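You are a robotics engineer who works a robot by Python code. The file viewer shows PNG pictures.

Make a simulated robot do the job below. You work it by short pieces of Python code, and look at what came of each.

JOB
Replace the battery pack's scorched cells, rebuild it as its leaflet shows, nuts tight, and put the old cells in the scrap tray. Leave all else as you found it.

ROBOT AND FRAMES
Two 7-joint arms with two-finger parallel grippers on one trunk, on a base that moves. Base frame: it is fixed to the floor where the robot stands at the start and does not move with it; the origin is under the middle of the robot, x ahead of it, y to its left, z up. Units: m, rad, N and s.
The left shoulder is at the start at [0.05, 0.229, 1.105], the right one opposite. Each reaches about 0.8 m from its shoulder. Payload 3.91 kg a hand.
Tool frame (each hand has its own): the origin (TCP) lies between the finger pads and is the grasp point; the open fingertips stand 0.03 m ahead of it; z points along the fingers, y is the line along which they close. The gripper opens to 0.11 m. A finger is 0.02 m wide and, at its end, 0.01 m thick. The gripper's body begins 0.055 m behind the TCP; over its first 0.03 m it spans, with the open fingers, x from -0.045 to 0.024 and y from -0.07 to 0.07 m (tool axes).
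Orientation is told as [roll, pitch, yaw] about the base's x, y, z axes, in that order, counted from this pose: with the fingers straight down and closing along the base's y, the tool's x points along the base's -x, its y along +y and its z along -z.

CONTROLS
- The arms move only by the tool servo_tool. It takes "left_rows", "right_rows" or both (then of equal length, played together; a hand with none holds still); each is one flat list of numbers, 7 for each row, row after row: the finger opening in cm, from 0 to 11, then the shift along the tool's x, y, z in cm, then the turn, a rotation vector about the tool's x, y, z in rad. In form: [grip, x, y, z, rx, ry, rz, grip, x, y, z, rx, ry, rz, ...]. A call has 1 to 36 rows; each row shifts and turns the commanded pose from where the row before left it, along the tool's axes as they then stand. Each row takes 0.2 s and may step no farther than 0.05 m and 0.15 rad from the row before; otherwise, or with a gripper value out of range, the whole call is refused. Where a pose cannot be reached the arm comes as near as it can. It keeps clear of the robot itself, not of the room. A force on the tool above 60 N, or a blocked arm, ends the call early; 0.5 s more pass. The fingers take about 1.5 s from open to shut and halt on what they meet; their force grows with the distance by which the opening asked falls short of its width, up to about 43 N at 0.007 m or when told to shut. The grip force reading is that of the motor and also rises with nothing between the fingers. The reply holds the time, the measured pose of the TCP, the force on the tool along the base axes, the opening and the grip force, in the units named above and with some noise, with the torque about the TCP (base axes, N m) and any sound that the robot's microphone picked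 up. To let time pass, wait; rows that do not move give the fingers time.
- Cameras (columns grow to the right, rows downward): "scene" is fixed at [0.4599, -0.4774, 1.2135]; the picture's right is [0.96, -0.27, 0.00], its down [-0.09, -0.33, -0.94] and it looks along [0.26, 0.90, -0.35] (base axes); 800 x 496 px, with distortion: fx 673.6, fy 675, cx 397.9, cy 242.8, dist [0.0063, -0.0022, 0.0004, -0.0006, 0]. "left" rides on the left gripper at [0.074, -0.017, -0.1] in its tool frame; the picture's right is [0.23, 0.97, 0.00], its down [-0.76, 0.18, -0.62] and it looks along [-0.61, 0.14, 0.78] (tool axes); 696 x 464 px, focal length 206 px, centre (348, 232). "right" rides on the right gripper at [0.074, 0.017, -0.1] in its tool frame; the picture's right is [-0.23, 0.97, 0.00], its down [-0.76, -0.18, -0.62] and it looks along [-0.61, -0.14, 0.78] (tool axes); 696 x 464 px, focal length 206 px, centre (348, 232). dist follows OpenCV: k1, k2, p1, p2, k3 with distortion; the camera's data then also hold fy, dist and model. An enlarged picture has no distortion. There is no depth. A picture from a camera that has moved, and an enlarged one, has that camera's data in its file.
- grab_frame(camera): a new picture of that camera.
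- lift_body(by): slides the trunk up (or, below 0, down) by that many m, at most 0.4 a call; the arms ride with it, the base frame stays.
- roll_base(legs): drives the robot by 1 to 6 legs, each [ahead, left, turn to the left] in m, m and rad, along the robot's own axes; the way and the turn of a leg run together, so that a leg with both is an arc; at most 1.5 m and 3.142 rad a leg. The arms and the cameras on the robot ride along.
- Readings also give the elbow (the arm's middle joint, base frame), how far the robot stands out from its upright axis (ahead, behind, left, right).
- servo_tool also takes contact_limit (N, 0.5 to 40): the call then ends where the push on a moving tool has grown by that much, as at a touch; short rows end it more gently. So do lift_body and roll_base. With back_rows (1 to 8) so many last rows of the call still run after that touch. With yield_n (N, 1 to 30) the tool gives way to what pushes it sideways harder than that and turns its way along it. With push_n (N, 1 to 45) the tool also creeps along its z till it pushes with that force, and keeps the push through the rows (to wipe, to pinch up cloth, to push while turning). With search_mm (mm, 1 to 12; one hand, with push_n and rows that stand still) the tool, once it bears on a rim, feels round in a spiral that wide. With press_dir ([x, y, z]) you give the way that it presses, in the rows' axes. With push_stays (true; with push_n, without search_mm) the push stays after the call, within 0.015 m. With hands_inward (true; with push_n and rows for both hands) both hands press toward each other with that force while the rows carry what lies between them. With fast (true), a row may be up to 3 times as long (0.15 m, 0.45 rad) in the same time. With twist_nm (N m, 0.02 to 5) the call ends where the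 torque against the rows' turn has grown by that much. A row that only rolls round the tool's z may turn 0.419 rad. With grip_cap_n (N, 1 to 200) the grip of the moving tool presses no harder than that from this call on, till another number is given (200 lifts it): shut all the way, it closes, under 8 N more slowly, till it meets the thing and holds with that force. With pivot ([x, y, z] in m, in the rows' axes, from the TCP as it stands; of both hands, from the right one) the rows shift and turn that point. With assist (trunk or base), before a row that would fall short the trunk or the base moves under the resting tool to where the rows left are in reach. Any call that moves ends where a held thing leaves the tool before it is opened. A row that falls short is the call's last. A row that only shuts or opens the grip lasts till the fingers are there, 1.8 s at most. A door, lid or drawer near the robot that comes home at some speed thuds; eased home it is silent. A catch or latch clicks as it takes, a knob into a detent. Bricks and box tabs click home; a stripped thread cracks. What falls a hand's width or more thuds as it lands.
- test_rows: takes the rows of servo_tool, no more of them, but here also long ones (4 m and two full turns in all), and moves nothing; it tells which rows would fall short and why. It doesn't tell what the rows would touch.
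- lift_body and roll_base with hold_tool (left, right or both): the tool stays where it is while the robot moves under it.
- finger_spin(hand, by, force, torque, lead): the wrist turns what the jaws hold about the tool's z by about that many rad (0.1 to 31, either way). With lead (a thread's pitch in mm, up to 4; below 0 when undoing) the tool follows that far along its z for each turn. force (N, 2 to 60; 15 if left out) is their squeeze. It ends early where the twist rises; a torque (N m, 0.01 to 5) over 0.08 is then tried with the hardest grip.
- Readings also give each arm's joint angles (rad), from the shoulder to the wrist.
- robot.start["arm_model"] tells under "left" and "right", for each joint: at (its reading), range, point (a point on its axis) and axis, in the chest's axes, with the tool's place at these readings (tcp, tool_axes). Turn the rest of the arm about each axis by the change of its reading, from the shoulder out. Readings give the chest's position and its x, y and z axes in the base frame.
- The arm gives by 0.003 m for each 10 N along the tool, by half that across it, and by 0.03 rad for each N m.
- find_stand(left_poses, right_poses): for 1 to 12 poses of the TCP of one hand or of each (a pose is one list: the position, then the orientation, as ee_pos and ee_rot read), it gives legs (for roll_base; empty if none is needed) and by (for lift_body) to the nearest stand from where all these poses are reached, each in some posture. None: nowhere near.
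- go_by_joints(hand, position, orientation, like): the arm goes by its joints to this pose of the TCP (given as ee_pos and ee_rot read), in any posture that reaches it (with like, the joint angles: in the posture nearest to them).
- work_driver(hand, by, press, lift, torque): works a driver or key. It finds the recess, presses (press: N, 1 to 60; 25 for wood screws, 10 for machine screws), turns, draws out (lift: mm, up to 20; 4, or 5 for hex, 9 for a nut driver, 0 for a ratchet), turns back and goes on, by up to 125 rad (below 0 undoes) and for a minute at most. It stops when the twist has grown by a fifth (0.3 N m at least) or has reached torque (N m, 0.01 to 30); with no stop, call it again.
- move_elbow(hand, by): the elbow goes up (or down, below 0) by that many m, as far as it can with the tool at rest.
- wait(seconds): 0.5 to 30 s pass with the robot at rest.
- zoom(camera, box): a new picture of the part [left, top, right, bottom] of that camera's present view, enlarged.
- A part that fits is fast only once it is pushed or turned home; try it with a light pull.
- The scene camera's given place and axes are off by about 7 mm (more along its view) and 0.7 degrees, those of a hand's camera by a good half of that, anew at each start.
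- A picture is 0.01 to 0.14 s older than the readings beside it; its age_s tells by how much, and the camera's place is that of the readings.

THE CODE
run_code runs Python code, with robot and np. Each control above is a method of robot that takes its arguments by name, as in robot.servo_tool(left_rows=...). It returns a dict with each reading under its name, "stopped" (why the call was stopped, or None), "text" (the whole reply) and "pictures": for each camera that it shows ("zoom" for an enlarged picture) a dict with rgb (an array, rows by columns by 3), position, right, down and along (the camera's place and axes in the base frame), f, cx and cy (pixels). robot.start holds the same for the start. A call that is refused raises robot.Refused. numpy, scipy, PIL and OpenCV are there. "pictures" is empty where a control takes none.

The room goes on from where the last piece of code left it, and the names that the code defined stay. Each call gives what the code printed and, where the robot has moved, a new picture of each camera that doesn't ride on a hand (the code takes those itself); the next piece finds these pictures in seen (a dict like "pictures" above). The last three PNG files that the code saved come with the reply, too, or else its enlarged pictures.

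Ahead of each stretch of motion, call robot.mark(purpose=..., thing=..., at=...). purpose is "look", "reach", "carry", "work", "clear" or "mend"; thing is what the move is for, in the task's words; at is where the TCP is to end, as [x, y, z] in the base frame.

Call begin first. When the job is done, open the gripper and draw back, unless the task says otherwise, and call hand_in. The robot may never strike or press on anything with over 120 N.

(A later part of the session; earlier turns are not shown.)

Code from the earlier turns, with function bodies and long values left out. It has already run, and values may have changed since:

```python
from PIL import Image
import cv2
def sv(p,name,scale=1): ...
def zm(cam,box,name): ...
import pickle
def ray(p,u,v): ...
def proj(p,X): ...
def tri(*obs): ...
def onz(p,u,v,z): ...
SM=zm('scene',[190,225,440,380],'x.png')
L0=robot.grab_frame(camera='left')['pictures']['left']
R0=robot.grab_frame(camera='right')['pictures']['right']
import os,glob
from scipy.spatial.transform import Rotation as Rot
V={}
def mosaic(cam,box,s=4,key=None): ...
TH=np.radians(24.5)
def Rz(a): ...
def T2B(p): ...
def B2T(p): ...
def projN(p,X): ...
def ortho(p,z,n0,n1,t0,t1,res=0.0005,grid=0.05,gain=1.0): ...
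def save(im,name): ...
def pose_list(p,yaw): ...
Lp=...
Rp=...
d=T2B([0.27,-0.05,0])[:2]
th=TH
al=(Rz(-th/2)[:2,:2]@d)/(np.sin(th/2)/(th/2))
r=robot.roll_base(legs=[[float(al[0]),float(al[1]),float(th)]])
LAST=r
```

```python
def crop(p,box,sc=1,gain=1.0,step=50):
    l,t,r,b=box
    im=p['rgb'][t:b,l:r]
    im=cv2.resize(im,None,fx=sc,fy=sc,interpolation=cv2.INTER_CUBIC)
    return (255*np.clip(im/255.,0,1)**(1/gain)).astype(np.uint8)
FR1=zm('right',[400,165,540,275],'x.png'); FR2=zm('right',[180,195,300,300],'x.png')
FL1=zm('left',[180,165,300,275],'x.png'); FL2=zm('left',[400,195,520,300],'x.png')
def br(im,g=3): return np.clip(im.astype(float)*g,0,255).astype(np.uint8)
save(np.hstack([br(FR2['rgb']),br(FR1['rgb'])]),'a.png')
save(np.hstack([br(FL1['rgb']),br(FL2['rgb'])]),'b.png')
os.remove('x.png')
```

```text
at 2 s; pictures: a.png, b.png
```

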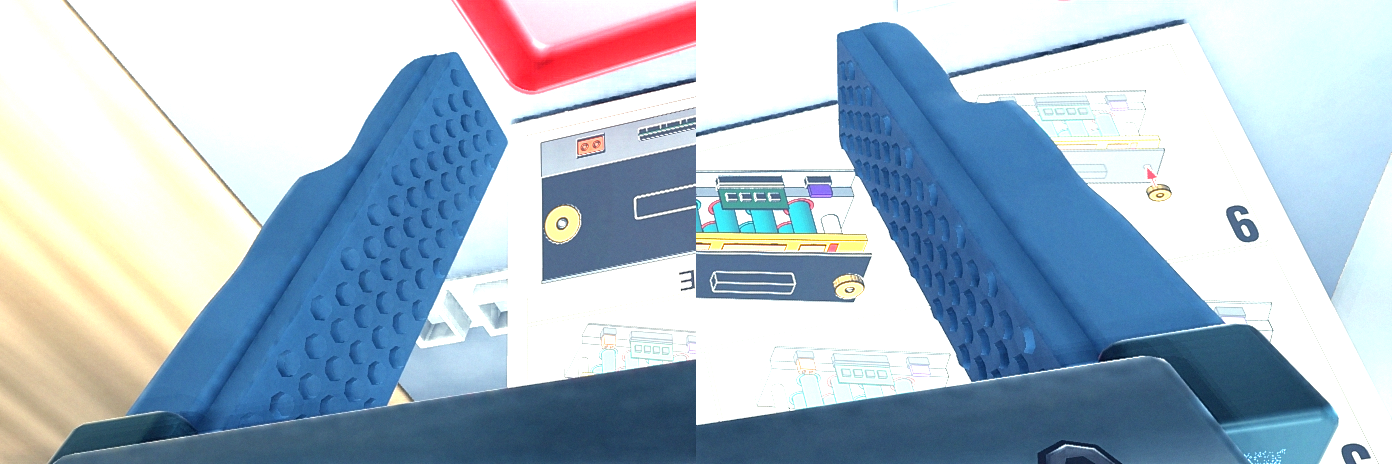

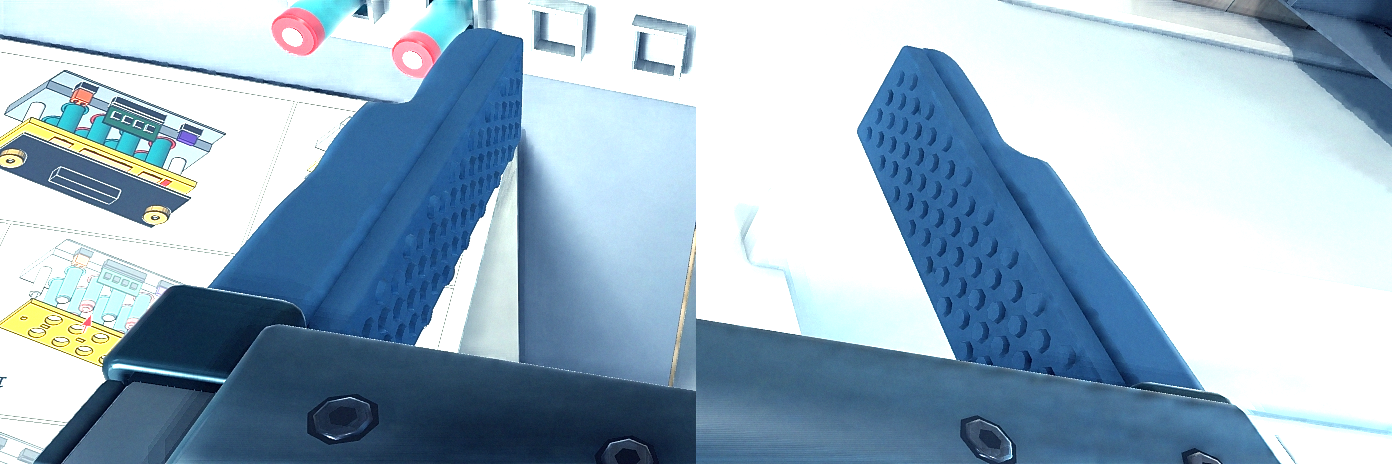

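```python
RT0=np.diag([-1.,1,-1])
def eeR(rpy): return Rot.from_euler('xyz',rpy).as_matrix()@RT0
def R2rpy(R): return Rot.from_matrix(R@RT0).as_euler('xyz')
def camR(p):
    M=np.stack([p['right'],p['down'],p['along']],1); U,_,Vt=np.linalg.svd(M); return U@Vt
for k,h,rd in [('L0','left',robot.start),('L1','left',r),('R0','right',robot.start),('R1','right',r)]:
    Rt=eeR(rd[h+'_ee_rot']); print(k,(Rt.T@(V[k]['position']-np.array(rd[h+'_ee_pos']))).round(4),(Rt.T@camR(V[k])).T.round(4).tolist())
def mount0(h):
    s=1 if h=='left' else -1
    a=np.radians(13.2); b=np.radians(38.6)
    rad=np.array([np.cos(a),-s*np.sin(a),0]); z=np.array([0,0,1.])
    along=-rad*np.sin(b)+z*np.cos(b); right=np.array([s*np.sin(a),np.cos(a),0]); down=np.cross(along,right)
    return np.array([0.074,-s*0.0174,-0.1]),np.stack([right,down,along],1)
print(mount0('left'))
M0={h:mount0(h) for h in ['left','right']}
MT={h:(M0[h][0].copy(),M0[h][1].copy()) for h in M0}
def toolcam(p,h,M=None):
    c,R=(M or MT[h]); q=dict(p); q['position']=c; q['right'],q['down'],q['along']=R[:,0],R[:,1],R[:,2]; return q
def padview(p,h,y,res=0.0001,M=None):
    q=toolcam(p,h,M)
    xs=np.arange(-0.018,0.018,res); zs=np.arange(-0.035,0.04,res)
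    Xx,Zz=np.meshgrid(xs,zs); X=np.stack([Xx,np.full_like(Xx,y),Zz],-1)
    uv=projN(q,X).astype(np.float32)
    im=br(cv2.remap(p['rgb'],uv[...,0]-0.5,uv[...,1]-0.5,cv2.INTER_CUBIC),3)
    for x in [-0.01,0,0.01]:
        i=int(round((x+0.018)/res)); im[::4,i]=(255,255,0)
    for z in [-0.03,0,0.03]:
        i=int(round((z+0.035)/res)); im[i,::4]=(255,255,0)
    return im
save(np.hstack([padview(FL1,'left',-0.055),padview(FL2,'left',0.055),padview(FR2,'right',-0.055),padview(FR1,'right',0.055)]),'a.png')
```

```text
L0 [ 0.0748 -0.0179 -0.0993] [[0.2279, 0.9737, -0.0003], [-0.7594, 0.1775, -0.626], [-0.6095, 0.1429, 0.7798]]
L1 [ 0.0742 -0.0173 -0.1005] [[0.2265, 0.974, -0.0005], [-0.7624, 0.177, -0.6224], [-0.6062, 0.1413, 0.7827]]
R0 [ 0.0741  0.0175 -0.0992] [[-0.2286, 0.9735, -0.0023], [-0.7612, -0.1803, -0.623], [-0.6069, -0.1406, 0.7823]]
R1 [ 0.074   0.015  -0.1015] [[-0.2247, 0.9744, -0.0016], [-0.7612, -0.1766, -0.624], [-0.6083, -0.139, 0.7814]]
(array([ 0.074 , -0.0174, -0.1   ]), array([[ 0.22835087, -0.76087184, -0.60739601],
       [ 0.9735789 ,  0.17846088,  0.14246345],
       [ 0.        , -0.6238796 ,  0.78152047]]))
at 2 s; pictures: a.png
```

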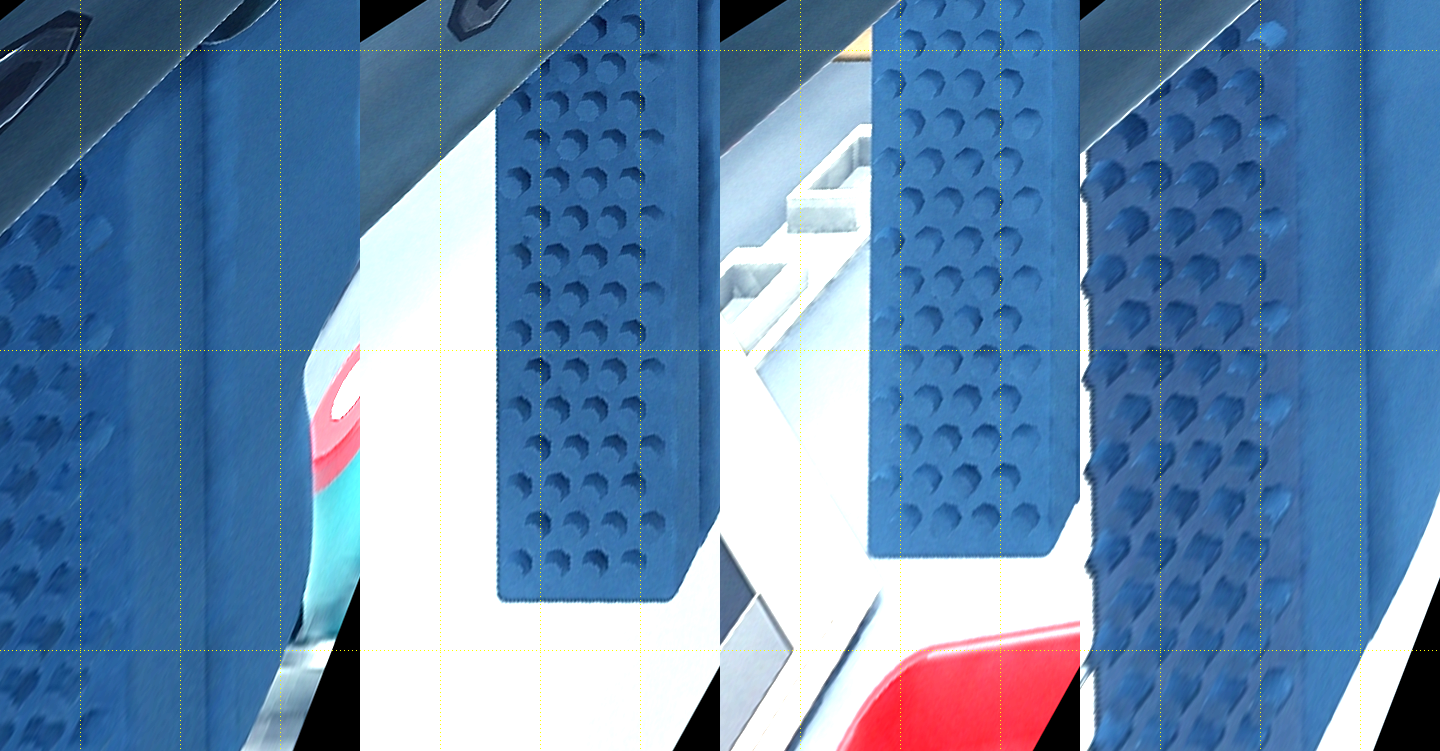

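```python
GL=mosaic('left',[180,160,540,320],5,'GL'); GR=mosaic('right',[160,160,520,330],5,'GR')
def tiles(p,pts,half=40,sc=4,g=2.5,cols=4,labels=None):
    out=[]
    for i,(u,v) in enumerate(pts):
        u=int(round(u));v=int(round(v))
        M=np.float32([[sc,0,-(u-half)*sc+(sc-1)/2],[0,sc,-(v-half)*sc+(sc-1)/2]])
        im=br(cv2.warpAffine(p['rgb'],M,(2*half*sc,2*half*sc),flags=cv2.INTER_CUBIC),g)
        c=half*sc
        im[c,::6]=(255,255,0); im[::6,c]=(255,255,0)
        cv2.putText(im,f'{i}:{u},{v}',(3,14),0,0.5,(255,0,0),1)
        im[0,:]=0; im[:,0]=0
        out.append(im)
    while len(out)%cols: out.append(np.zeros_like(out[0]))
    return np.vstack([np.hstack(out[i:i+cols]) for i in range(0,len(out),cols)])
def conv(pa,u,v,pb): return ((u-pa['cx'])/pa['f']*pb['f']+pb['cx'],(v-pa['cy'])/pa['f']*pb['f']+pb['cy'])
gl=[conv(L0,u/1.5,v/1.5,GL) for u,v in [(358,396),(458,411),(672,442),(747,452)]]+[conv(FL1,522,39,GL),conv(FL1,521,140,GL),conv(FL2,207,47,GL),conv(FL2,161,133,GL)]
gr=[conv(R0,u/1.5,v/1.5,GR) for u,v in [(268,476),(352,465),(597,431),(717,414)]]+[conv(FR2,457,53,GR),conv(FR2,508,142,GR),conv(FR1,142,34,GR),conv(FR1,143,147,GR)]
save(tiles(GL,gl,half=50,sc=3),'a.png'); save(tiles(GR,gr,half=50,sc=3),'b.png')
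```

```text
at 2 s; pictures: a.png, b.png
```

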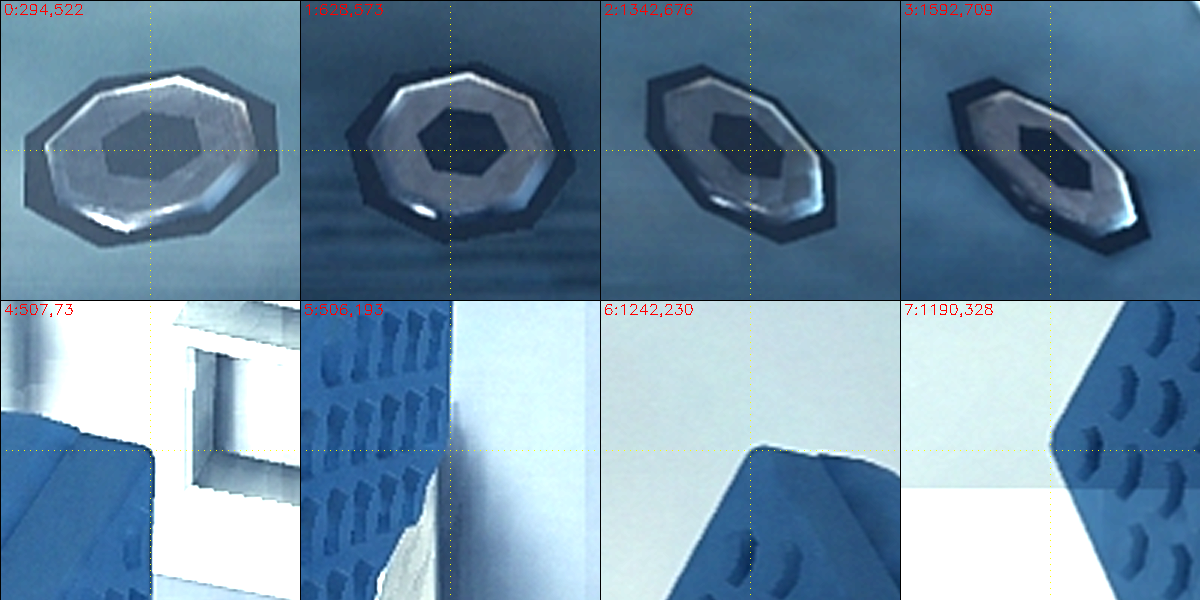

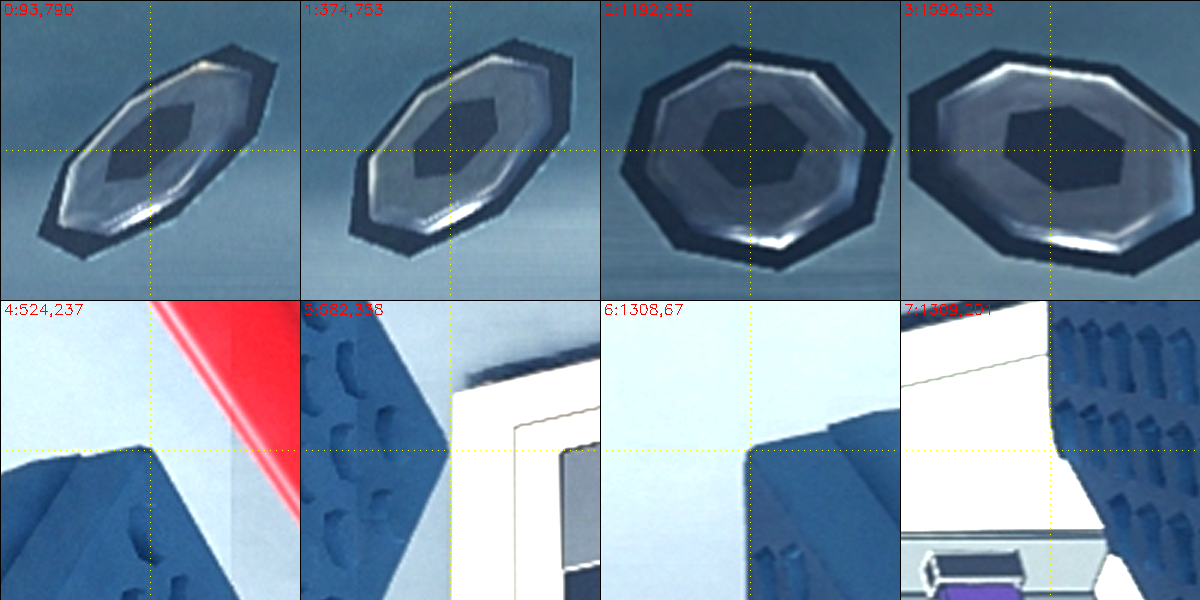

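```python
from scipy.optimize import least_squares
offL=[(151,146),(163,143),(147,146),(155,157),(155,149),(151,140),(155,143),(147,145)]
offR=[(149,142),(155,139),(155,146),(164,148),(149,145),(151,149),(144,148),(149,140)]
GOBS={'left':(GL,np.round(gl)+(np.array(offL)-150)/3.),'right':(GR,np.round(gr)+(np.array(offR)-150)/3.)}
GSIG={'left':np.array([.7,.7,.7,.7,1,3,1,1]),'right':np.array([.7,.7,.7,.7,1,1,1,3])}
def gpts(g):
    sx,sz,y1,y2,w,zt,e=g; o=0.055+e
    return np.array([[sx,-y2,sz],[sx,-y1,sz],[sx,y1,sz],[sx,y2,sz],[w,-o,zt],[-w,-o,zt],[w,o,zt],[-w,o,zt]])
def mnt(h,d):
    c,R=M0[h]; return (c+d[:3],Rot.from_rotvec(d[3:]).as_matrix()@R)
G0=np.array([0.024,-0.045,0.025,0.05,0.009,0.03,0.0005]); GS=np.array([.003,.02,.02,.02,.002,.002,.0007])
def gres(dL,dR,g):
    res=[]
    for h,d in (('left',dL),('right',dR)):
        p,uv=GOBS[h]
        res.append(((projN(toolcam(p,h,mnt(h,d)),gpts(g))-uv)/GSIG[h][:,None]).ravel())
        res.append(d[:3]/0.004); res.append(d[3:]/0.006)
    res.append((g-G0)/GS)
    return np.concatenate(res)
s=least_squares(lambda x:gres(x[:6],x[6:12],x[12:]),np.r_[np.zeros(12),G0],x_scale=0.001)
np.set_printoptions(suppress=True,precision=4,linewidth=160)
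print(s.x*1000); print(s.fun.round(1)); print(np.sqrt(np.diag(np.linalg.inv(s.jac.T@s.jac)))*1000)
MT={'left':mnt('left',s.x[:6]),'right':mnt('right',s.x[6:12])}
save(np.hstack([padview(FL1,'left',-0.0555),padview(FL2,'left',0.0555),padview(FR2,'right',-0.0555),padview(FR1,'right',0.0555)]),'a.png')
```

```text
[  2.3449  -6.1545  -5.1323  -0.9419  -3.2993   2.5336  -2.3705   5.1867   3.1696   5.9597   2.3788   3.7205  23.3061 -62.3763  24.8985  45.3693   9.6132
  30.6644   0.1584]
[ 0.2  0.2 -0.2 -0.4 -0.1 -0.2  0.3  0.5  0.  -0.2 -0.5  0.9 -0.4  0.2  0.  -0.4  0.6 -1.5 -1.3 -0.2 -0.5  0.4  0.   0.4  0.1 -0.4 -0.1 -0.3  0.1  0.3 -0.3
 -0.4 -0.1  0.4  0.1  0.3 -0.1 -0.8 -0.6  1.3  0.8  1.   0.4  0.6 -0.2 -0.9 -0.  -0.2  0.3  0.3 -0.5]
[0.9823 0.3322 1.9222 0.9705 4.0138 1.182  0.9222 0.312  1.8748 0.8604 4.0097 1.1239 0.5012 1.7211 0.2987 0.5395 0.1275 1.7006 0.5987]
at 2 s; pictures: a.png
```

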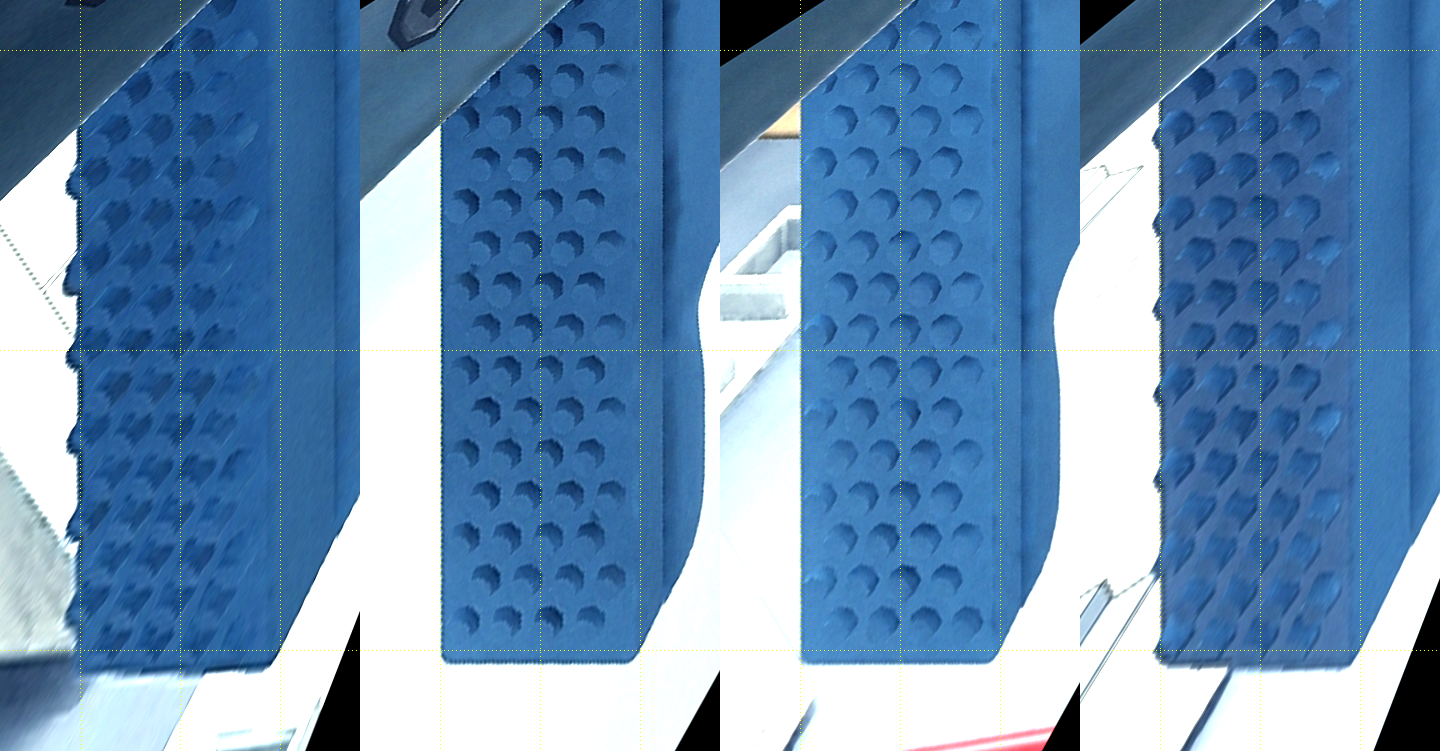

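```python
# extra gripper constraints: far edge of the far pads
def backpad(p,h,y,px,pz):
    return projN(toolcam(p,h),np.array([px*1e-4-0.018,y,pz*1e-4-0.035]))
EDGE={'left':(FL2,0.0555,[backpad(FL2,'left',0.0555,81,200),backpad(FL2,'left',0.0555,81.5,640)]),
      'right':(FR2,-0.0555,[backpad(FR2,'right',-0.0555,80,190),backpad(FR2,'right',-0.0555,80.5,640)])}
def eres(dL,dR,g):
    res=[]
    for h,d in (('left',dL),('right',dR)):
        p,y,uvs=EDGE[h]; q=toolcam(p,h,mnt(h,d)); xs=[]
        for u,v in uvs:
            o,dd=ray(q,u,v); yy=np.sign(y)*(0.055+g[6]); xs.append((o+dd*(yy-o[1])/dd[1])[0])
        res+= [(xs[0]-xs[1])/0.00015]
    return np.array(res)
def toolpose_from_cam(p):
    c,Rm=M0[p['cam']]; R=camR(p)@Rm.T; return p['position']-R@c,R
def avgpose(ps,ws=None):
    ws=np.ones(len(ps)) if ws is None else np.array(ws,float)
    return np.average([p for p,_ in ps],0,ws),Rot.from_matrix([R for _,R in ps]).mean(ws).as_matrix()
def rdpose(rd,h): return np.array(rd[h+'_ee_pos'],float),eeR(rd[h+'_ee_rot'])
def regview(k,rd=None,extra=[]):
    p=V[k]
    if p['cam']=='scene': return
    ps=[toolpose_from_cam(p)]+([rdpose(rd,p['cam'])] if rd else [])+list(extra)
    p['tool0']=avgpose(ps); p['tool']=p['tool0']; p['ns']=len(ps)
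regview('L0',robot.start);regview('R0',robot.start);regview('L1',r);regview('R1',r)
SC0=(V['S0']['position'].copy(),camR(V['S0'])); SCT=SC0
def cam(k):
    p=V[k] if isinstance(k,str) else k; q=dict(p)
    if p['cam']=='scene': c,R=SCT
    else:
        t,Rt=p['tool']; cm,Rm=MT[p['cam']]; c=t+Rt@cm; R=Rt@Rm
    q['position']=c; q['right'],q['down'],q['along']=R[:,0],R[:,1],R[:,2]; return q
PT={'PL':(0.692,-0.064,0.903),'PR':(0.682,-0.224,0.903),'cA':(0.835,0.065,0.87),'cB':(0.835,0.115,0.87),'cC':(0.785,0.165,0.87),
    'mFR':(0.594,0.034,0.801),'mBR':(0.864,0.034,0.801),'mFL':(0.594,0.243,0.801),'lidBL':(0.725,-0.054,0.889),'lidFR':(0.652,-0.231,0.889),'blkFL':(0.623,-0.278,0.825),'blkBL':(0.655,-0.278,0.825)}
PT={k:np.array(v) for k,v in PT.items()}
PATCH={}
def patches(views,names,half=0.016,px=128,g=1.3):
    res=2*half/px; rows=[]
    for k in views:
        q=cam(k); row=[]
        for nme in names:
            X=PT[nme]; PATCH[(k,nme)]=(q,X.copy(),res,px)
            im=ortho(q,X[2],X[0]-half+res/4,X[0]+half,X[1]-half+res/4,X[1]+half,res,0,g)
            im[px//2,::5]=(255,255,0); im[::5,px//2]=(255,255,0); im[0]=0; im[:,0]=0
            cv2.putText(im,f'{k} {nme}',(2,11),0,0.38,(0,255,0),1); row.append(im)
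        rows.append(np.hstack(row))
    return np.vstack(rows)
save(patches(['S0','L0','R0','L1','R1'],list(PT)[:6],0.022,200),'a.png')
save(patches(['S0','L0','R0','L1','R1'],list(PT)[6:],0.022,200),'b.png')
```

```text
at 2 s; pictures: a.png, b.png
```

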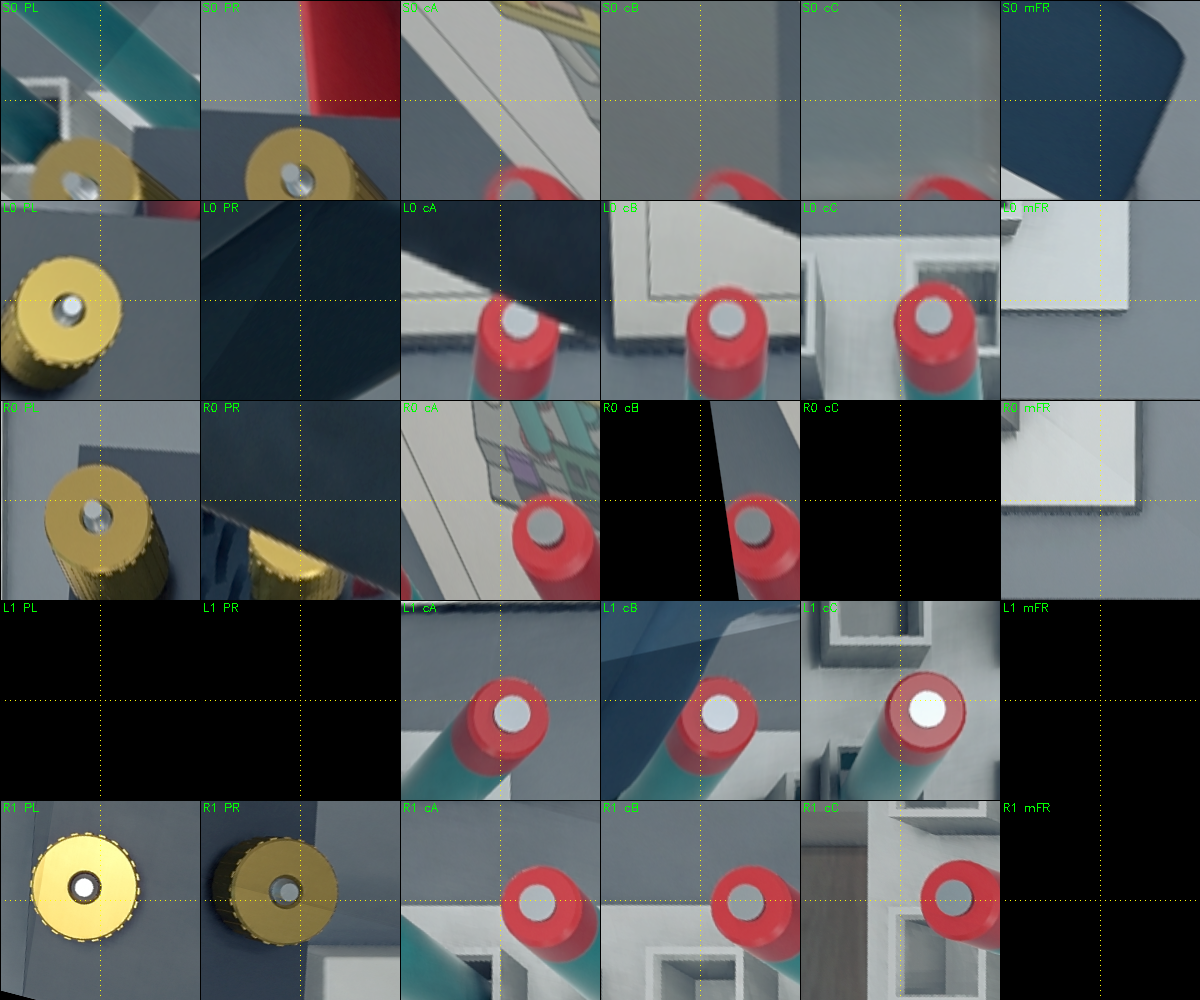

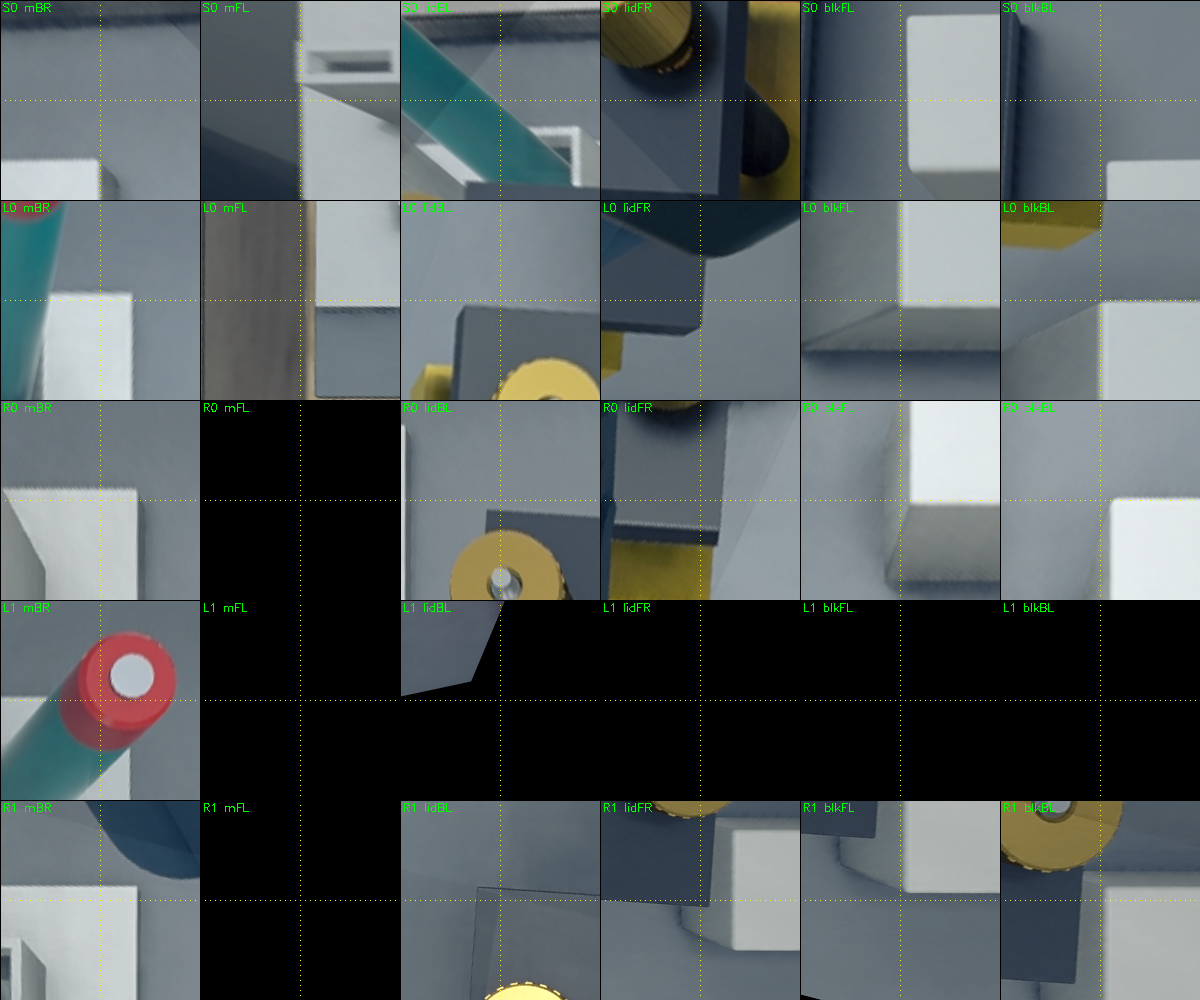

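```python
OBS={}
def pick(views,names,pts,px=200,sig=0.3):
    for x,y in pts:
        k=views[int(y//px)]; nme=names[int(x//px)]
        q,X,res,px_=PATCH[(k,nme)]
        Xt=X+np.array([-(y%px-px/2)*res,-(x%px-px/2)*res,0])
        OBS[(k,nme)]=(projN(q,T2B(Xt)),sig)
vs=['S0','L0','R0','L1','R1']
pick(vs,list(PT)[:6],[(74,181),(290,173),(73,305),(520,321),(726,319),(933,315),(1128,310),(92,510),(544,526),(752,525),(1135,506),(512,714),(720,713),(927,709),(84,888),(289,892),(537,903),(745,902),(953,898)])
pick(vs,list(PT)[6:],[(97,159),(467,182),(718,194),(909,170),(1107,161),(132,293),(316,307),(466,305),(701,326),(901,305),(1102,302),(137,489),(487,510),(719,529),(909,504),(1111,498),(137,887),(478,887),(709,906),(905,892),(1105,887)])
for nme,(u,v) in dict(cA=(682,78),cB=(612,52),cC=(462,49),mFL=(11,238)).items(): OBS[('S0',nme)]=(np.array(conv(SM,u+.5,v+.5,V['S0'])),0.5)
SAMEZ=[['PL','PR'],['cA','cB','cC'],['mFR','mBR','mFL'],['lidBL','lidFR'],['blkFL','blkBL']]
BAX=dict(dL=s.x[:6],dR=s.x[6:12],g=s.x[12:],dS=np.zeros(6))
EXTRA=[]
def BA(verbose=True):
    global MT,SCT
    hv=sorted({k for k,_ in OBS if V[k]['cam']!='scene'}); pn=sorted({n for _,n in OBS})
    x0=np.r_[BAX['dL'],BAX['dR'],BAX['g'],BAX['dS'],np.zeros(6*len(hv)),np.ravel([PT[n] for n in pn])]
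    keys=list(OBS)
    def unpack(x):
        global MT,SCT
        MT={'left':mnt('left',x[:6]),'right':mnt('right',x[6:12])}
        dS=x[19:25]; SCT=(SC0[0]+dS[:3],Rot.from_rotvec(dS[3:]).as_matrix()@SC0[1])
        for i,k in enumerate(hv):
            d=x[25+6*i:31+6*i]; t,R=V[k]['tool0']; V[k]['tool']=(t+d[:3],Rot.from_rotvec(d[3:]).as_matrix()@R)
        o=25+6*len(hv)
        for i,n in enumerate(pn): PT[n]=x[o+3*i:o+3*i+3].copy()
    def f(x):
        unpack(x); cs={k:cam(k) for k in {k for k,_ in OBS}}; Rb=Rz(TH)
        res=[]
        for k,n in keys:
            uv,sg=OBS[(k,n)]; X=Rb@PT[n]; q=cs[k]; dist=(X-q['position'])@q['along']
            res.append((projN(q,X)-uv)/q['f']*dist/(sg*1e-3))
        res+=[gres(x[:6],x[6:12],x[12:19]),eres(x[:6],x[6:12],x[12:19]),x[19:22]/0.009,x[22:25]/0.012]
        for i,k in enumerate(hv):
            sq=np.sqrt(V[k]['ns']); res+=[x[25+6*i:28+6*i]/(0.0007/sq+0.0001),x[28+6*i:31+6*i]/(0.0015/sq+0.0002)]
        for gp in SAMEZ:
            gp=[n for n in gp if n in pn]
            if len(gp)>1: z=np.array([PT[n][2] for n in gp]); res.append((z-z.mean())/0.0002)
        for e in EXTRA: res.append(np.atleast_1d(e()))
        res.append((x[25+6*len(hv):]-x0[25+6*len(hv):])/0.03)
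        return np.concatenate(res)
    s=least_squares(f,x0,x_scale=0.001,loss='soft_l1',f_scale=2.0); fr=f(s.x)
    BAX.update(dL=s.x[:6],dR=s.x[6:12],g=s.x[12:19],dS=s.x[19:25])
    sd=np.sqrt(np.diag(np.linalg.pinv(s.jac.T@s.jac)))
    if verbose:
        print('cost',round(s.cost,1),'n',len(fr)-len(x0))
        print('dL',s.x[:6]*1e3,'sd',sd[:6]*1e3); print('dR',s.x[6:12]*1e3,'sd',sd[6:12]*1e3); print('g',s.x[12:19]*1e3); print('dS',s.x[19:25]*1e3)
        for i,(k,n) in enumerate(keys):
            if np.abs(fr[2*i:2*i+2]).max()>2: print('  big',k,n,fr[2*i:2*i+2].round(1))
        o=25+6*len(hv)
        if verbose>1: 
            for i,k in enumerate(hv): print(k,(s.x[25+6*i:31+6*i]*1e3).round(1))
        for i,n in enumerate(pn): print(n,PT[n],(sd[o+3*i:o+3*i+3]*1e3).round(1))
BA(2)
```

```text
cost 17.7 n 134
dL [ 2.2542 -6.1914 -5.3293 -1.2244 -4.1915  1.8714] sd [0.798  0.2974 1.9098 0.7702 1.5894 0.9314]
dR [-2.4818  5.1737  2.8993  6.0911  2.4927  3.7263] sd [0.7497 0.275  1.8718 0.6779 1.6127 0.8672]
g [ 23.2435 -62.6728  24.879   45.3309   9.5916  30.1489   0.0585]
dS [ 13.311   11.1609  -5.5621   2.6928   6.8625 -12.6296]
L0 [ 0.2 -0.2 -0.4 -0.1  0.1  0.4]
L1 [ 0.5  0.5  0.3  0.3 -0.7  0.5]
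R0 [-0.3 -0.1  0.  -0.6  0.7  0.1]
R1 [-0.4 -0.2  0.2  0.1  0.2  0.2]
PL [ 0.6941 -0.0602  0.8994] [1.  0.5 2.1]
PR [ 0.683  -0.224   0.8994] [1.  0.7 2.1]
blkBL [ 0.657  -0.2811  0.8225] [1.  0.8 2.2]
blkFL [ 0.6236 -0.2809  0.8225] [1.  0.8 2.2]
cA [0.8365 0.0598 0.8649] [1.2 0.5 2.2]
cB [0.8368 0.1089 0.8649] [1.2 0.5 2.2]
cC [0.7867 0.1582 0.8649] [1.2 0.5 2.2]
lidBL [ 0.7278 -0.0487  0.885 ] [1.  0.5 2.1]
lidFR [ 0.6493 -0.2357  0.885 ] [1.  0.7 2.1]
mBR [0.8673 0.0265 0.7998] [1.4 0.5 2.2]
mFL [0.5932 0.2395 0.7997] [0.9 0.7 2.2]
mFR [0.5929 0.0272 0.7997] [0.9 0.5 2.2]
at 2 s; pictures: none, as the robot has not moved
```

```python
def packframe():
    global PC,PA
    PC=(PT['PL']+PT['PR'])/2; PC[2]=0; d=PT['PL']-PT['PR']; PA=np.arctan2(-d[0],d[1])
packframe(); print(PC,np.degrees(PA))
def P2T(p): return PC+Rz(PA)@np.array(p,float)
def T2P(p): return Rz(PA).T@(np.array(p,float)-PC)
def P2B(p): return T2B(P2T(p))
def B2P(p): return T2P(B2T(p))
def vplane(k,o,ax,a0,a1,z0,z1,res=0.0002,g=1.4,grid=0.005):
    # picture rectified on a vertical plane through o (table frame) along the level direction ax
    q=cam(k); A,Z=np.meshgrid(np.arange(a0,a1,res),np.arange(z1,z0,-res)); ax=np.array(ax,float)
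    X=np.array([o[0],o[1],0])+A[...,None]*ax+Z[...,None]*np.array([0,0,1.])
    uv=projN(q,X@Rz(TH).T).astype(np.float32)
    im=cv2.remap(q['rgb'],uv[...,0]-.5,uv[...,1]-.5,cv2.INTER_CUBIC); im=(255*(im/255.)**(1/g)).astype(np.uint8)
    for z in np.arange(np.ceil(z0/grid)*grid,z1,grid):
        y=int(round((z1-z)/res))
        if y<im.shape[0]: im[y,::8]=(255,255,0); cv2.putText(im,f'{z:.3f}',(1,y+4),0,0.35,(0,255,255),1)
    for a in np.arange(np.ceil(a0/0.01)*0.01,a1,0.01):
        x=int(round((a-a0)/res))
        if x<im.shape[1]: im[::8,x]=(255,255,0); cv2.putText(im,f'{a*1000:.0f}',(x+1,10),0,0.35,(0,255,255),1)
    return im
def facing(k,X,off=0):
    d=np.array(X)-B2T(cam(k)['position']); d[2]=0; d/=np.linalg.norm(d); return np.array(X)-off*d,np.array([d[1],-d[0],0])
mosaic('scene',[330,265,520,445],6,'S1b')
o,ax=facing('S1b',PT['PR'],0.012)
o2,ax2=facing('S1b',PT['PR'],0.0)
save(np.hstack([vplane('S1b',o,ax,-0.025,0.025,0.79,0.915,0.00015),vplane('S1b',o2,ax2,-0.025,0.025,0.79,0.915,0.00015)]),'a.png')
save(vplane('S1b',P2T([-0.033,0,0]),Rz(PA)@np.array([0,-1,0]),-0.11,0.11,0.79,0.915,0.0002),'b.png')
save(ortho(cam('S1b'),0.814,0.62,0.76,-0.26,-0.02,0.00025,grid=0.02,gain=1.8),'c.png')
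```

```text
[ 0.6886 -0.1421  0.    ] -3.8730190327540193
at 2 s; pictures: a.png, b.png, c.png
```

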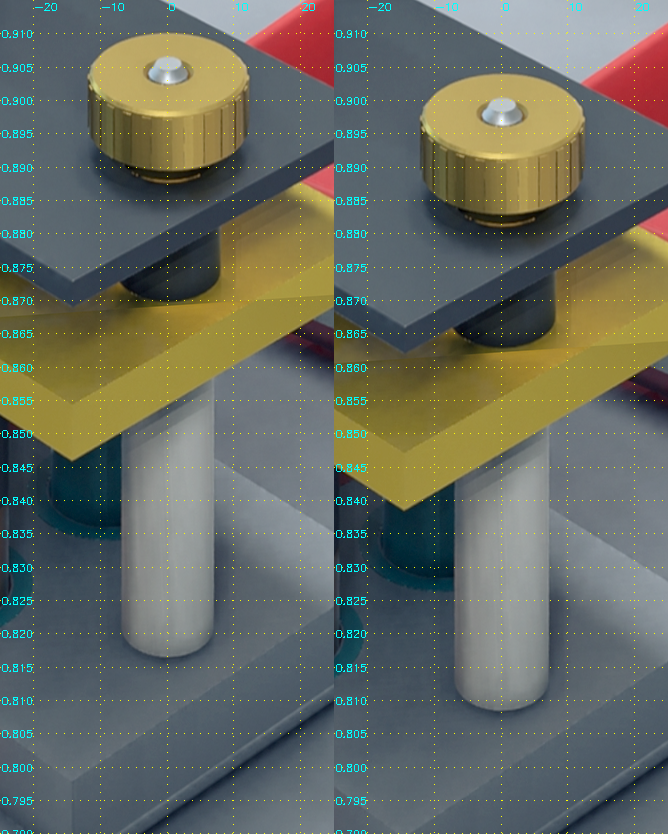

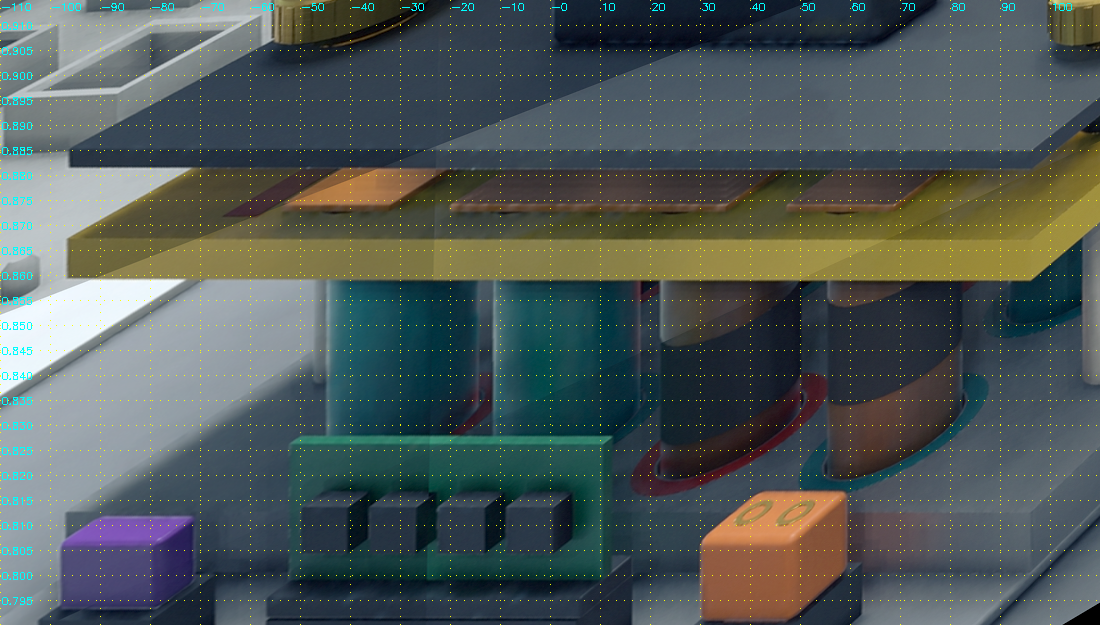

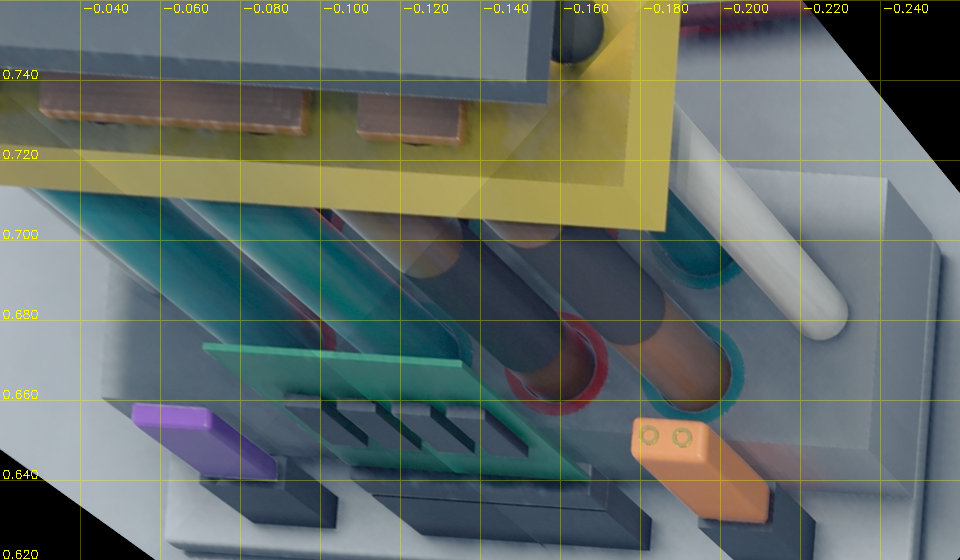

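```python
CMD={'left':V['L1']['tool'],'right':V['R1']['tool']}; GRIP={'left':11.,'right':11.}
def Rt(yaw,pitch=0,roll=0): return Rz(TH+yaw)@Rot.from_euler('xyz',[roll,pitch,0]).as_matrix()@RT0
def W(p,R=None,g=None,r=0.03,v=None):
    return dict(p=T2B(p),R=(Rt(R) if np.isscalar(R) else R),g=g,r=r,v=v)
def dense(h,wps,v,w):
    p0,R0_=CMD[h]; P=[p0];Rs=[R0_];G=[];rr=[0];vv=[]
    g=GRIP[h]
    for q in wps:
        P.append(q['p']); Rs.append(q['R'] if q['R'] is not None else Rs[-1]); g=q['g'] if q['g'] is not None else g; G.append(g); rr.append(q['r']); vv.append(q['v'] or v)
    n=len(wps); L=[np.linalg.norm(P[i+1]-P[i]) for i in range(n)]
    rv=[Rot.from_matrix(Rs[i].T@Rs[i+1]).as_rotvec() for i in range(n)]
    def at(i,u): return P[i]+u*(P[i+1]-P[i]),Rs[i]@Rot.from_rotvec(u*rv[i]).as_matrix()
    def mix(a,b,u): return a[0]+u*(b[0]-a[0]),a[1]@Rot.from_rotvec(u*Rot.from_matrix(a[1].T@b[1]).as_rotvec()).as_matrix()
    a=[0 if i==0 else min(0.5,rr[i]/max(L[i],1e-6)) for i in range(n)]
    b=[0 if i==n-1 else min(0.5,rr[i+1]/max(L[i],1e-6)) for i in range(n)]
    out=[]
    for i in range(n):
        for u in np.linspace(a[i],1-b[i],25): out.append((*at(i,u),G[i],vv[i]))
        if i<n-1:
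            A,B,C=at(i,1-b[i]),at(i,1),at(i+1,a[i+1])
            for u in np.linspace(0,1,21)[1:-1]: out.append((*mix(mix(A,B,u),mix(B,C,u),u),G[i] if u<.5 else G[i+1],vv[i]+(vv[i+1]-vv[i])*u))
    s=[0]
    for i in range(1,len(out)):
        s.append(s[-1]+1e-7+max(np.linalg.norm(out[i][0]-out[i-1][0])/out[i][3],np.linalg.norm(Rot.from_matrix(out[i-1][1].T@out[i][1]).as_rotvec())/w))
    return out,np.array(s),mix
def plan(paths,v=0.04,w=0.14,ease=1.5,minrows=1,hold=0):
    D={h:dense(h,wp,v,w) for h,wp in paths.items()}
    S=max(d[1][-1] for d in D.values()); N=max(int(np.ceil(S+ease)),minrows)
    e=min(ease,N/2); tt=np.linspace(0,N,401); vel=np.minimum(1,np.minimum(tt,N-tt)/max(e,1e-6)); cum=np.r_[0,np.cumsum((vel[1:]+vel[:-1])/2)]; cum/=cum[-1]
    fr=np.interp(np.arange(1,N+1),tt,cum); rows={};poses={}
    for h,(out,s,mix) in D.items():
        prev=CMD[h]; R_=[];ps=[]
        for f in fr:
            x=f*s[-1]; i=min(max(np.searchsorted(s,x),1),len(s)-1); u=np.clip((x-s[i-1])/(s[i]-s[i-1]),0,1)
            q=mix(out[i-1],out[i],u)
            R_.append([out[i][2],*(prev[1].T@(q[0]-prev[0])*100),*Rot.from_matrix(prev[1].T@q[1]).as_rotvec()]); prev=q; ps.append(q)
        R_+= [[R_[-1][0],0,0,0,0,0,0]]*hold
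        rows[h]=np.array(R_); poses[h]=ps
    return rows,poses
def flat(rows): return {h+'_rows':[round(float(x),5) for x in r_.ravel()] for h,r_ in rows.items()}
def test(paths,**k):
    rows,_=plan(paths,**k); print(len(next(iter(rows.values()))),'rows;',robot.test_rows(**flat(rows))['text'])
def yawof(R): return (R2rpy(R)[2]-TH+np.pi)%(2*np.pi)-np.pi
def report(rd,hs):
    for h in hs:
        p,R=rdpose(rd,h); c,Rc=CMD[h]
        print(h,'T',B2T(p),'rpy',np.r_[R2rpy(R)[:2],yawof(R)].round(3),'err mm',(B2T(p-c)*1e3).round(1),'mrad',(B2T(Rot.from_matrix(R@Rc.T).as_rotvec())*1e3).round(0),
          'F',B2T(rd[h+'_ft_force']).round(1),'M',B2T(rd[h+'_ft_torque']).round(2),'open',rd[h+'_opening'],'gf',rd[h+'_grip_force'],'q',rd[h+'_joint angles'])
    ex=[l for l in rd['text'].split('\n') if not l.startswith(('left_','right_','trunk tr','robot x','stands','chest'))]
    print('  ',ex,'stopped:',rd['stopped'])
LOG=[]
def send(rows,poses=None,**kw):
    global LAST
    rd=robot.servo_tool(**flat(rows),**kw); LAST=rd
    for h in rows:
        GRIP[h]=float(rows[h][-1][0])
        if rd['stopped'] or any(k in kw for k in ('push_n','yield_n')): CMD[h]=rdpose(rd,h)
        elif poses: CMD[h]=poses[h][-1]
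    LOG.append((rd['t'],{h:CMD[h] for h in CMD},{k:v for k,v in rd.items() if k!='pictures'}))
    report(rd,rows); return rd
def move(paths,v=0.04,w=0.14,ease=1.5,minrows=1,hold=0,**kw):
    rows,poses=plan(paths,v,w,ease,minrows,hold); return send(rows,poses,**kw)
def grip(h,g,n=1,**kw): return send({h:np.array([[g,0,0,0,0,0,0]]*n,float)},**kw)
def mark(purpose,thing,p): robot.mark(purpose=purpose,thing=thing,at=[round(float(x),4) for x in T2B(p)])
PLn=PT['PL']
A1={'left':[W([PLn[0],PLn[1]+0.03,1.02],-0.45,4.0,0.06),W([PLn[0],PLn[1],0.955],-0.5)],
    'right':[W([0.70,-0.36,1.03],1.2,4.0,0.08),W([0.68,-0.41,1.02],np.pi/2+PA)]}
test(A1)
rows,poses=plan(A1)
print([round(float(np.linalg.norm((a[0]-b[0])[:2])),2) for a,b in zip(poses['left'],poses['right'])])
```

```text
13 rows; left hand would fall short: row 8, 9, 10, 11, 12, 13 (row 8: joint 1, 2 at its end (1 is at the shoulder); short by 0.016 m and 0.017 rad; the last pose is in reach with the trunk moved by 0.05 m; with assist the robot looks for a place from which the rows are in reach)
right hand would fall short: row 8, 9, 10, 11, 12, 13 (row 8: joint 6, 7 at its end (1 is at the shoulder); short by 0.027 m and 0.122 rad; another posture of the arm reaches the last pose; with assist the robot looks for a place from which the rows are in reach)
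[0.37, 0.37, 0.36, 0.36, 0.35, 0.35, 0.35, 0.34, 0.34, 0.34, 0.34, 0.35, 0.35]
at 2 s; pictures: scene
```

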